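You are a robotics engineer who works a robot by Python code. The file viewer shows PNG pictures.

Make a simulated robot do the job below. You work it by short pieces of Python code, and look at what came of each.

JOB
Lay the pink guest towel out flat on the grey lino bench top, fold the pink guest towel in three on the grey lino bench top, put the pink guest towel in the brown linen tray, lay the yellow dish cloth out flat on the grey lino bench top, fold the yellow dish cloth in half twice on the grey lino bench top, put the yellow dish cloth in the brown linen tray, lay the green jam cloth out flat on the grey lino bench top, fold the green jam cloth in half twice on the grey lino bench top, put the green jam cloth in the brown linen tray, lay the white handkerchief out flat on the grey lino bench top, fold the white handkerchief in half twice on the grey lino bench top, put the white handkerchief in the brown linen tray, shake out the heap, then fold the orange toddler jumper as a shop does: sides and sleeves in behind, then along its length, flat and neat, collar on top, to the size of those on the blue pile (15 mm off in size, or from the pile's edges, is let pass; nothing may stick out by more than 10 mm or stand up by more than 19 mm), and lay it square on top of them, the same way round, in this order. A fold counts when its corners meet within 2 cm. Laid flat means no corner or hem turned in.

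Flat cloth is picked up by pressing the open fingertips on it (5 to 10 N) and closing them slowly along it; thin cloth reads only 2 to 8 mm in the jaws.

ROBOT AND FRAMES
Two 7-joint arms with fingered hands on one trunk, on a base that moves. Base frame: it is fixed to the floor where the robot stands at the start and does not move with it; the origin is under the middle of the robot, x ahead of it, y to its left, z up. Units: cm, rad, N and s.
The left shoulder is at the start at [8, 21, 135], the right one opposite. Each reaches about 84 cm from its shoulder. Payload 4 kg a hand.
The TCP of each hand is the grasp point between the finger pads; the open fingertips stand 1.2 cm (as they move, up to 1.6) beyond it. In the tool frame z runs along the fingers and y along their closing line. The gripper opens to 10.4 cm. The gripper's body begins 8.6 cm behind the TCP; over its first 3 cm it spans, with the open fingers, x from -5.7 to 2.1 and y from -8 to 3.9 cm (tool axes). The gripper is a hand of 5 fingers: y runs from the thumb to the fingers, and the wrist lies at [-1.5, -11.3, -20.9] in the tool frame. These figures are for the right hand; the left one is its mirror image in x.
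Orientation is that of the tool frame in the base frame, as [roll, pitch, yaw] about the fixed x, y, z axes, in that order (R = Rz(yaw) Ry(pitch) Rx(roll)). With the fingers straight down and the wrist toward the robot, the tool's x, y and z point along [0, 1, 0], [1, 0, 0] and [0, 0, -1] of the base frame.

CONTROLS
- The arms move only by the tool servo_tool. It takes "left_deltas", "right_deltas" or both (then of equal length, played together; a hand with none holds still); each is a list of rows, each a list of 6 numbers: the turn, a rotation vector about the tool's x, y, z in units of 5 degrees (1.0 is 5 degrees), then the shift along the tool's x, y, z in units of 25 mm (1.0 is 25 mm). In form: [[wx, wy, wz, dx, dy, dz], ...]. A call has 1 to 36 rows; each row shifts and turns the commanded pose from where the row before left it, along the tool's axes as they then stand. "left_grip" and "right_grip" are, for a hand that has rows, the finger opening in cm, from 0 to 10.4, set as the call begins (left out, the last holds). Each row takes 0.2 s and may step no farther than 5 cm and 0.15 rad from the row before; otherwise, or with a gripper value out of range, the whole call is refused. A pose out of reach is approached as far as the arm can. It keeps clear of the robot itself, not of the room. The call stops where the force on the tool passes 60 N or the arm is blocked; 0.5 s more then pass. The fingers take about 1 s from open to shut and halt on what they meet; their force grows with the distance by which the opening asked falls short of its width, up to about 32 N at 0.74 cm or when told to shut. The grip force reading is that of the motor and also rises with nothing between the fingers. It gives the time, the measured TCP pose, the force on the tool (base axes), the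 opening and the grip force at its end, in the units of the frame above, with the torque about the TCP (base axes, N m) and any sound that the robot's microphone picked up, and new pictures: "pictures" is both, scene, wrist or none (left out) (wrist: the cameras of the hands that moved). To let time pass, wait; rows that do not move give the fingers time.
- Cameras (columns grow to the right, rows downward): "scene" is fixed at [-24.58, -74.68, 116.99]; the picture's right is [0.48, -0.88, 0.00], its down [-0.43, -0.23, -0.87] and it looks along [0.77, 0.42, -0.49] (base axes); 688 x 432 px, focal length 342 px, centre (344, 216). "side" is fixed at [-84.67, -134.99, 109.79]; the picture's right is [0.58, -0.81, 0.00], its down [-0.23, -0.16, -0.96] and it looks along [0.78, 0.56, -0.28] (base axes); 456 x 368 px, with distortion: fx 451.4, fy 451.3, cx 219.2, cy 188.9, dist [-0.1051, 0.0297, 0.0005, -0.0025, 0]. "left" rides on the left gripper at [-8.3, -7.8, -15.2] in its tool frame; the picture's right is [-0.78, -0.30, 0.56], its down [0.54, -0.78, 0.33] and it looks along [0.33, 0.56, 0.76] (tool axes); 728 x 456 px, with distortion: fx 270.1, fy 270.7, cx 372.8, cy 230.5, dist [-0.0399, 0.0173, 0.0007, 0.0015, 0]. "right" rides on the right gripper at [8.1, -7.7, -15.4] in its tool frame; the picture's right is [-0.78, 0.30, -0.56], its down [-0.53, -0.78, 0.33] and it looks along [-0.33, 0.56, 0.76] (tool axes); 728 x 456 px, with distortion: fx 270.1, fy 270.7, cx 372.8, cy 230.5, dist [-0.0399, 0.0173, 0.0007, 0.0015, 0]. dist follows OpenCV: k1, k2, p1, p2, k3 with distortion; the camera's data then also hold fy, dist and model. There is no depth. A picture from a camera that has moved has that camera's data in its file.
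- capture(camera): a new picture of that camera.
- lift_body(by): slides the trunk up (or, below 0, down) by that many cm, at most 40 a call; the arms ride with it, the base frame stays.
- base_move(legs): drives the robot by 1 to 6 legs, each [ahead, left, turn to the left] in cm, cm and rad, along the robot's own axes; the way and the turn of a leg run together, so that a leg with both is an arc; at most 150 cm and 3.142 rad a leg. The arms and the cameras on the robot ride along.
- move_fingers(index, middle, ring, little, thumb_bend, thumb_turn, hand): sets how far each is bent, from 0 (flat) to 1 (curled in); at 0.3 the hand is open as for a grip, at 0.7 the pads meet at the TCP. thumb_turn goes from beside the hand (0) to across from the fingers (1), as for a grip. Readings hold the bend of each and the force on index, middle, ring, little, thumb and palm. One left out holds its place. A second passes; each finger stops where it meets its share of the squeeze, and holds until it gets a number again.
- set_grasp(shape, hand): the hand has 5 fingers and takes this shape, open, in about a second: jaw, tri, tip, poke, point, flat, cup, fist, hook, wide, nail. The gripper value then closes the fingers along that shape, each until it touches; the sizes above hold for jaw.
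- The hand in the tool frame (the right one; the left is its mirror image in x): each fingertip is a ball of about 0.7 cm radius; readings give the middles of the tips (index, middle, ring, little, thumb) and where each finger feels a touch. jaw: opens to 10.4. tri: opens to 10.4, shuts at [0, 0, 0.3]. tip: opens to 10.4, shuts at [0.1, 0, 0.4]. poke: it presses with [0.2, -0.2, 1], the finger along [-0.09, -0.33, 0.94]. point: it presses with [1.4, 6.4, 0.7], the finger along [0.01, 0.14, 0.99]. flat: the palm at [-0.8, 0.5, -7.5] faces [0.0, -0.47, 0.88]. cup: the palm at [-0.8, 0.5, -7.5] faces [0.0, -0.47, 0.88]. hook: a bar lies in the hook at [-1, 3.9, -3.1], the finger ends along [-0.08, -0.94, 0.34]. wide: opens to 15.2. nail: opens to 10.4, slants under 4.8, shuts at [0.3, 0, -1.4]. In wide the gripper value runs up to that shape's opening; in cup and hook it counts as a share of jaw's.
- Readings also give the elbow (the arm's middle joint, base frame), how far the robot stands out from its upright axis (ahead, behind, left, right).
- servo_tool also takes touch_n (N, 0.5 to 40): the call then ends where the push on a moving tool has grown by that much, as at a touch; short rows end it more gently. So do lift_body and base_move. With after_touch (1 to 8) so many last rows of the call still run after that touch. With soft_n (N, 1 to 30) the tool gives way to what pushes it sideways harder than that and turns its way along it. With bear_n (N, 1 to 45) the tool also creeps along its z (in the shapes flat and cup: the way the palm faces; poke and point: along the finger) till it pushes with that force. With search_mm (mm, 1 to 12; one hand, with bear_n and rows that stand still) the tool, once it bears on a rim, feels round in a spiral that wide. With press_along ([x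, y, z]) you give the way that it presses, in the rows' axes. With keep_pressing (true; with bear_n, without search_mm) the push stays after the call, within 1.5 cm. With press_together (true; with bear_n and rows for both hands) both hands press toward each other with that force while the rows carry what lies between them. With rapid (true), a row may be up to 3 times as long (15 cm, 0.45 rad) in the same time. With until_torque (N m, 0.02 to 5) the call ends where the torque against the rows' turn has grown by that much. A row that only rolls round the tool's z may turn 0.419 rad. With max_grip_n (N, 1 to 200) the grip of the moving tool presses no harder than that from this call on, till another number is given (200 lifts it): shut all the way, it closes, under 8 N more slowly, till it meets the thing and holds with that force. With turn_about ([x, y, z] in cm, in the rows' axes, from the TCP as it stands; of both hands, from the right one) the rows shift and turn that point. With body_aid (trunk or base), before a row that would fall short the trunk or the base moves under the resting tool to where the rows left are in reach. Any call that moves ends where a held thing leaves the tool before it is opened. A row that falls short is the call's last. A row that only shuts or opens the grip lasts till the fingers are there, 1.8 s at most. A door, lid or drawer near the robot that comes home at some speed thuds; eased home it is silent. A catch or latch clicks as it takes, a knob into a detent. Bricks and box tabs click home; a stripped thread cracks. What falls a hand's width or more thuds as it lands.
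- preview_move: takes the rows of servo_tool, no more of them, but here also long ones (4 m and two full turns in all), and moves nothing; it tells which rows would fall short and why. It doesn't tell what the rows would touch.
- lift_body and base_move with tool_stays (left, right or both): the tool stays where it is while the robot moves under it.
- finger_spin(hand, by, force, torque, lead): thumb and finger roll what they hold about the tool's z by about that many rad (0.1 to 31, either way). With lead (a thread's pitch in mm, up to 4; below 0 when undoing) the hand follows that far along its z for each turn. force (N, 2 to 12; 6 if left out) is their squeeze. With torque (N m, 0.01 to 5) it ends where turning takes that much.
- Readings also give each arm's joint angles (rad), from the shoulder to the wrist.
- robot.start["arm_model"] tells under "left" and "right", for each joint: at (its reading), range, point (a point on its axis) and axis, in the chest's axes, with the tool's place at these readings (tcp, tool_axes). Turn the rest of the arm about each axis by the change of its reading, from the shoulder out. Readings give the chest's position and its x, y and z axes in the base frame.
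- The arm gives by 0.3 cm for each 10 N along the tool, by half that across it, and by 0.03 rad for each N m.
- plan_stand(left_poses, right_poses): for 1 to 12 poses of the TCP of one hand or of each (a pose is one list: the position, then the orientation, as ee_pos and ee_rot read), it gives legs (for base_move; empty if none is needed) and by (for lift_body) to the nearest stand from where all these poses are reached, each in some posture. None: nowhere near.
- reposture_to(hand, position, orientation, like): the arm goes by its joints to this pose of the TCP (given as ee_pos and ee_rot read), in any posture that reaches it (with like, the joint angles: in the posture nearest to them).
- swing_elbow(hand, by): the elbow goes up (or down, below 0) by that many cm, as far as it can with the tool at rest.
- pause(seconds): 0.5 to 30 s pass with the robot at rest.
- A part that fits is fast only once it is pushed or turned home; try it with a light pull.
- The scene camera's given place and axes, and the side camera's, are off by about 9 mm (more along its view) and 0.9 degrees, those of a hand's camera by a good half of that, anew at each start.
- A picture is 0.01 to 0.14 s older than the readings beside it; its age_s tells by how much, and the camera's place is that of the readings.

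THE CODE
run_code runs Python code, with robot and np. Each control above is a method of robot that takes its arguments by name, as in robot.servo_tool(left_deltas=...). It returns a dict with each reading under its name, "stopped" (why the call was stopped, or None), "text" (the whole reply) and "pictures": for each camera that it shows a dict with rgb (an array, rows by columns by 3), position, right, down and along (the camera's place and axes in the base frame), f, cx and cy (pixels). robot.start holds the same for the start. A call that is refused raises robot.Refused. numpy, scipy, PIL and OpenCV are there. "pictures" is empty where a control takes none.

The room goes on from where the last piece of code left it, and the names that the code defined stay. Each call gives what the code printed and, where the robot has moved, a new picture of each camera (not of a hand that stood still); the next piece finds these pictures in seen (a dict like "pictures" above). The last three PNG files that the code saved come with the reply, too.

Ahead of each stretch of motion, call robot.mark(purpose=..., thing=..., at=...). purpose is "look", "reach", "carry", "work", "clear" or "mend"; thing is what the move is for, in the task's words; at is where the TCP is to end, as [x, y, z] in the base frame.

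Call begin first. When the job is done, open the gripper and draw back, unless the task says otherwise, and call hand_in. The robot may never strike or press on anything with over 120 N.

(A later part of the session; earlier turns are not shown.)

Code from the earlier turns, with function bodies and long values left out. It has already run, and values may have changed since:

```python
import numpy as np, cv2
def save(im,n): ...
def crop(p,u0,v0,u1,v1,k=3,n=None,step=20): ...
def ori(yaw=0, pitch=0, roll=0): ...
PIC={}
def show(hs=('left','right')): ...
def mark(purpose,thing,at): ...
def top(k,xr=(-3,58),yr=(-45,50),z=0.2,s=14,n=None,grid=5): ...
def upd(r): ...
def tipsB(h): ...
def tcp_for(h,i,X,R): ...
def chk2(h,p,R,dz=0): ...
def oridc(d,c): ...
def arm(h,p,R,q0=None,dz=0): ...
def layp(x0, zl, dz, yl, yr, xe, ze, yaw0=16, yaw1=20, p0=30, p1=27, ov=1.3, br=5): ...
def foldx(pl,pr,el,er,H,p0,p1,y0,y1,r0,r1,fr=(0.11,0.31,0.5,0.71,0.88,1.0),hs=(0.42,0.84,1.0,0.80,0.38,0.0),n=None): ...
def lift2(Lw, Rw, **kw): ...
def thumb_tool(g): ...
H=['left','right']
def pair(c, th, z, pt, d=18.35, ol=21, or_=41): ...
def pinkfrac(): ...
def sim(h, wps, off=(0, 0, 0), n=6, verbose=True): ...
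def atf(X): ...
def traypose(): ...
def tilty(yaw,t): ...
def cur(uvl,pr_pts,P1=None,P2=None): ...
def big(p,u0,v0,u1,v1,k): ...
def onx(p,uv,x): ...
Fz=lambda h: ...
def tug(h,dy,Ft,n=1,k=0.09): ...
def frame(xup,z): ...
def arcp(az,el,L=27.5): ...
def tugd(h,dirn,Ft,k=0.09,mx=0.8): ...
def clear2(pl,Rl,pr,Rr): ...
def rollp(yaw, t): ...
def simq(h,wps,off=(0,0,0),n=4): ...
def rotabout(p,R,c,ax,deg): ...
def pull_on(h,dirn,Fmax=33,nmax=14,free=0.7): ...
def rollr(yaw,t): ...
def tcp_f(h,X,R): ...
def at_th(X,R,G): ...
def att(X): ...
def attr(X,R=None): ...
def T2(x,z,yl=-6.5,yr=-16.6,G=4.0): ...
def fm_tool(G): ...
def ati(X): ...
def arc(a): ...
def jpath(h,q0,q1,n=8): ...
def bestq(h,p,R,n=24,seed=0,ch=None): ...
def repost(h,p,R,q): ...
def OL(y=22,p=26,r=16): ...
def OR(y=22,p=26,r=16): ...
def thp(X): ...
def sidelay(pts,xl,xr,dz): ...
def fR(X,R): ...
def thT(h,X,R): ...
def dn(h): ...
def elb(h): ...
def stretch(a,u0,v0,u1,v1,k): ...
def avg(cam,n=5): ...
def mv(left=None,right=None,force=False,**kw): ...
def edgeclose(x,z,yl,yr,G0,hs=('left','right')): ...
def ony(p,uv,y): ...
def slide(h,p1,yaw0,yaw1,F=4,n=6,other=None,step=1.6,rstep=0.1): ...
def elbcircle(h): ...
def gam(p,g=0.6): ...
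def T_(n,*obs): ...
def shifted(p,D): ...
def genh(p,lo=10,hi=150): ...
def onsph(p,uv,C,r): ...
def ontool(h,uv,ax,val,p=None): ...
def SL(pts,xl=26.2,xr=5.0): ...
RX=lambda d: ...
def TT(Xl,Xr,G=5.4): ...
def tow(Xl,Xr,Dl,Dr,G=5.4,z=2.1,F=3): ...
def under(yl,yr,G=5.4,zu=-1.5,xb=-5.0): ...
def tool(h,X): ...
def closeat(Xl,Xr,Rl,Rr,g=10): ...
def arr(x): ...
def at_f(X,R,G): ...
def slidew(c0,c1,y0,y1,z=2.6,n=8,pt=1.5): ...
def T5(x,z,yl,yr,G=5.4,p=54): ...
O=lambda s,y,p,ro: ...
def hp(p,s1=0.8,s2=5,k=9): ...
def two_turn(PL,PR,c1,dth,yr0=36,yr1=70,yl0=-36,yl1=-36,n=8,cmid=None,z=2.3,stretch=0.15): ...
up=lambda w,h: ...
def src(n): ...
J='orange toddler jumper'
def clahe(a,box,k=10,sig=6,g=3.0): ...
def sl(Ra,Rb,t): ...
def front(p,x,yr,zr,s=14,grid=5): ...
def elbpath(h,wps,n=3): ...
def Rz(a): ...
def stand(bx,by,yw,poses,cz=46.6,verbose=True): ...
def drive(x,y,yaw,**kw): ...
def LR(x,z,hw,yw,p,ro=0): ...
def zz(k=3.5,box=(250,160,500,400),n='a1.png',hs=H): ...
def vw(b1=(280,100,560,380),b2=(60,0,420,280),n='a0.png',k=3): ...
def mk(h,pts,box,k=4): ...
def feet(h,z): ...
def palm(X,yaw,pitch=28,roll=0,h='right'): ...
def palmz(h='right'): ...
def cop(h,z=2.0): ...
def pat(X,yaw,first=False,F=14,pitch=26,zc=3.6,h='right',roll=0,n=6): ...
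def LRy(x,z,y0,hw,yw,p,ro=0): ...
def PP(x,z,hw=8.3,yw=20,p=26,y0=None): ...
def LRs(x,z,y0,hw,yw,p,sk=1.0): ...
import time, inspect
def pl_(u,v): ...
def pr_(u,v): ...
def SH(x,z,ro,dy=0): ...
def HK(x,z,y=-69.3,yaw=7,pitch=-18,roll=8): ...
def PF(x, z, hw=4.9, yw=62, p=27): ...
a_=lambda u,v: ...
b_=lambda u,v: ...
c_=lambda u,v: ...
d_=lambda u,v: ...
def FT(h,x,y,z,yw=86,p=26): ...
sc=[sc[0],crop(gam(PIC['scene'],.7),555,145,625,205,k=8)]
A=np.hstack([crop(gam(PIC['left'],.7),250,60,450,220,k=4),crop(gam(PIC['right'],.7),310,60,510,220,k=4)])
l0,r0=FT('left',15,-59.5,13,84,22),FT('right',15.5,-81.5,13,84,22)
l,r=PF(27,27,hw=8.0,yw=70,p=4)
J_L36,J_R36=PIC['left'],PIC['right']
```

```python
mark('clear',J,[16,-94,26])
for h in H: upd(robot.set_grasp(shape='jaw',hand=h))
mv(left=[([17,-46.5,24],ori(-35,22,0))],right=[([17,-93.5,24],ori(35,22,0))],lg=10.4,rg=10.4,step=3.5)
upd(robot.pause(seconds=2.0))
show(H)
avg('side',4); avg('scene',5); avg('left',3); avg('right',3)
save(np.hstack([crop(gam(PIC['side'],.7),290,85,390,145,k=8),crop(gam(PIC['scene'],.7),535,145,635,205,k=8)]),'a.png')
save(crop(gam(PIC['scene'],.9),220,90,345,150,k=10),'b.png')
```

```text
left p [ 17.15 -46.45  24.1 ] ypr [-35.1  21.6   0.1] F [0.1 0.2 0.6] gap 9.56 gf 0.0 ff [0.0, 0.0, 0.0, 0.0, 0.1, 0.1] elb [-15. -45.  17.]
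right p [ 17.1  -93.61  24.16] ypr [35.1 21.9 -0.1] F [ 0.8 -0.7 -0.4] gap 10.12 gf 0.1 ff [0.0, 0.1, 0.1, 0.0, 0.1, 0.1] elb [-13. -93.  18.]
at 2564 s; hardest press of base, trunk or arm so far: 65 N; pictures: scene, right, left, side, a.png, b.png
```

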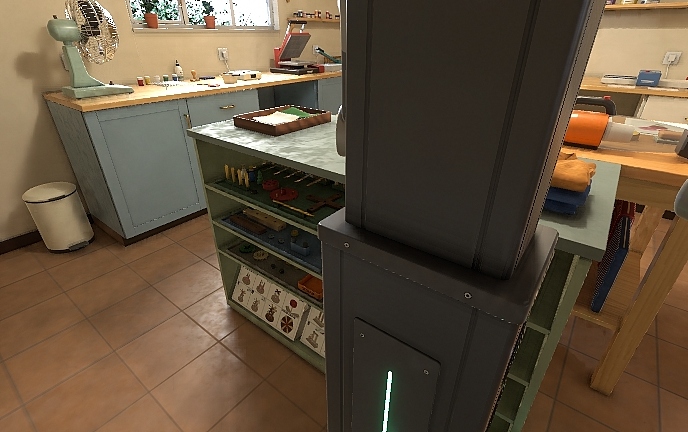

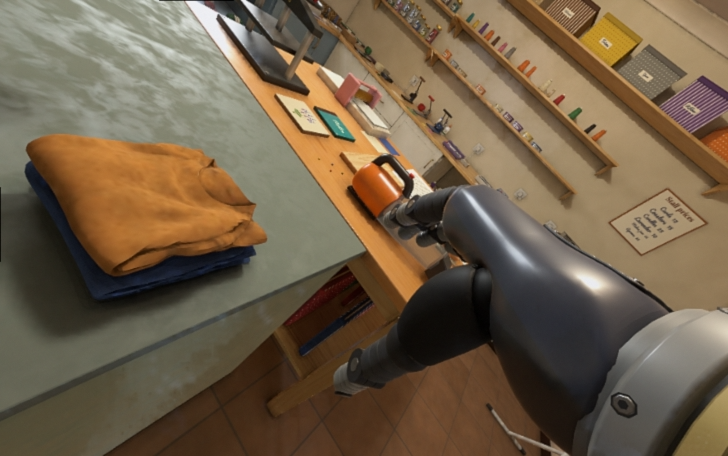

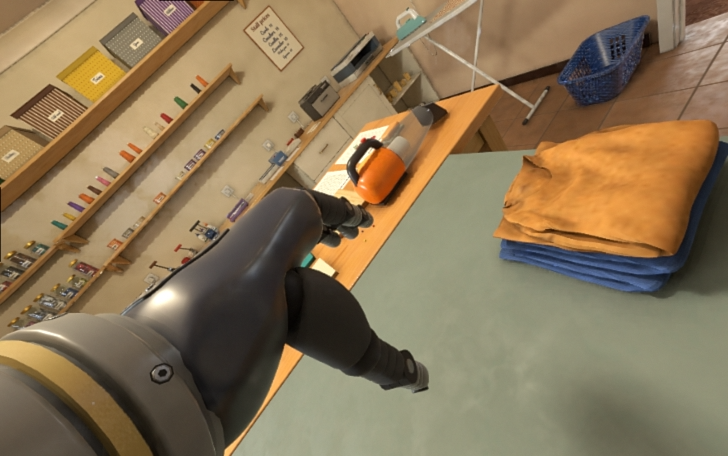

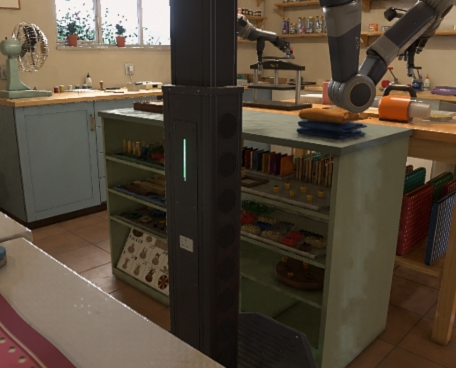

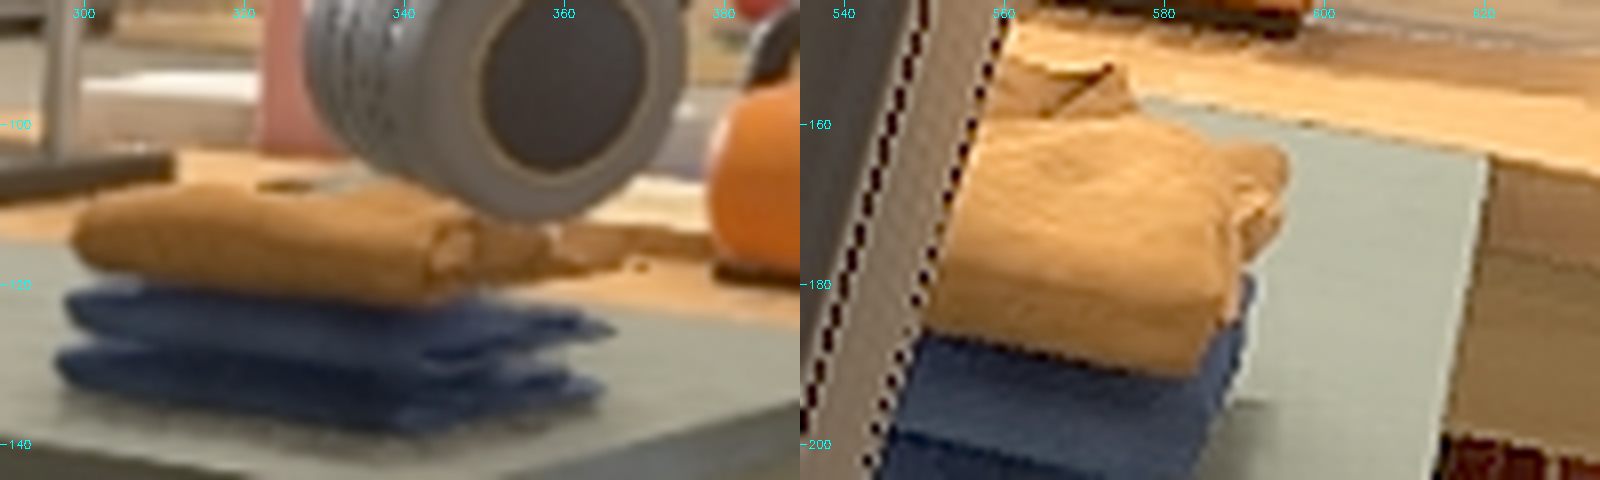

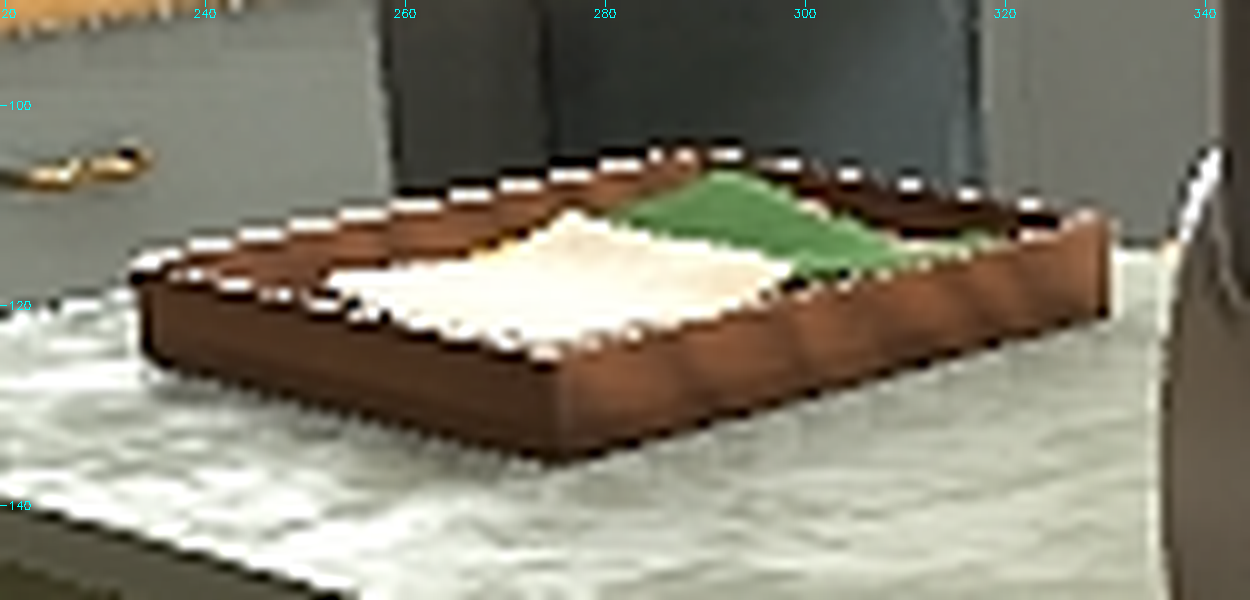

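Request:
hand_in()

```text
Handed in.
```

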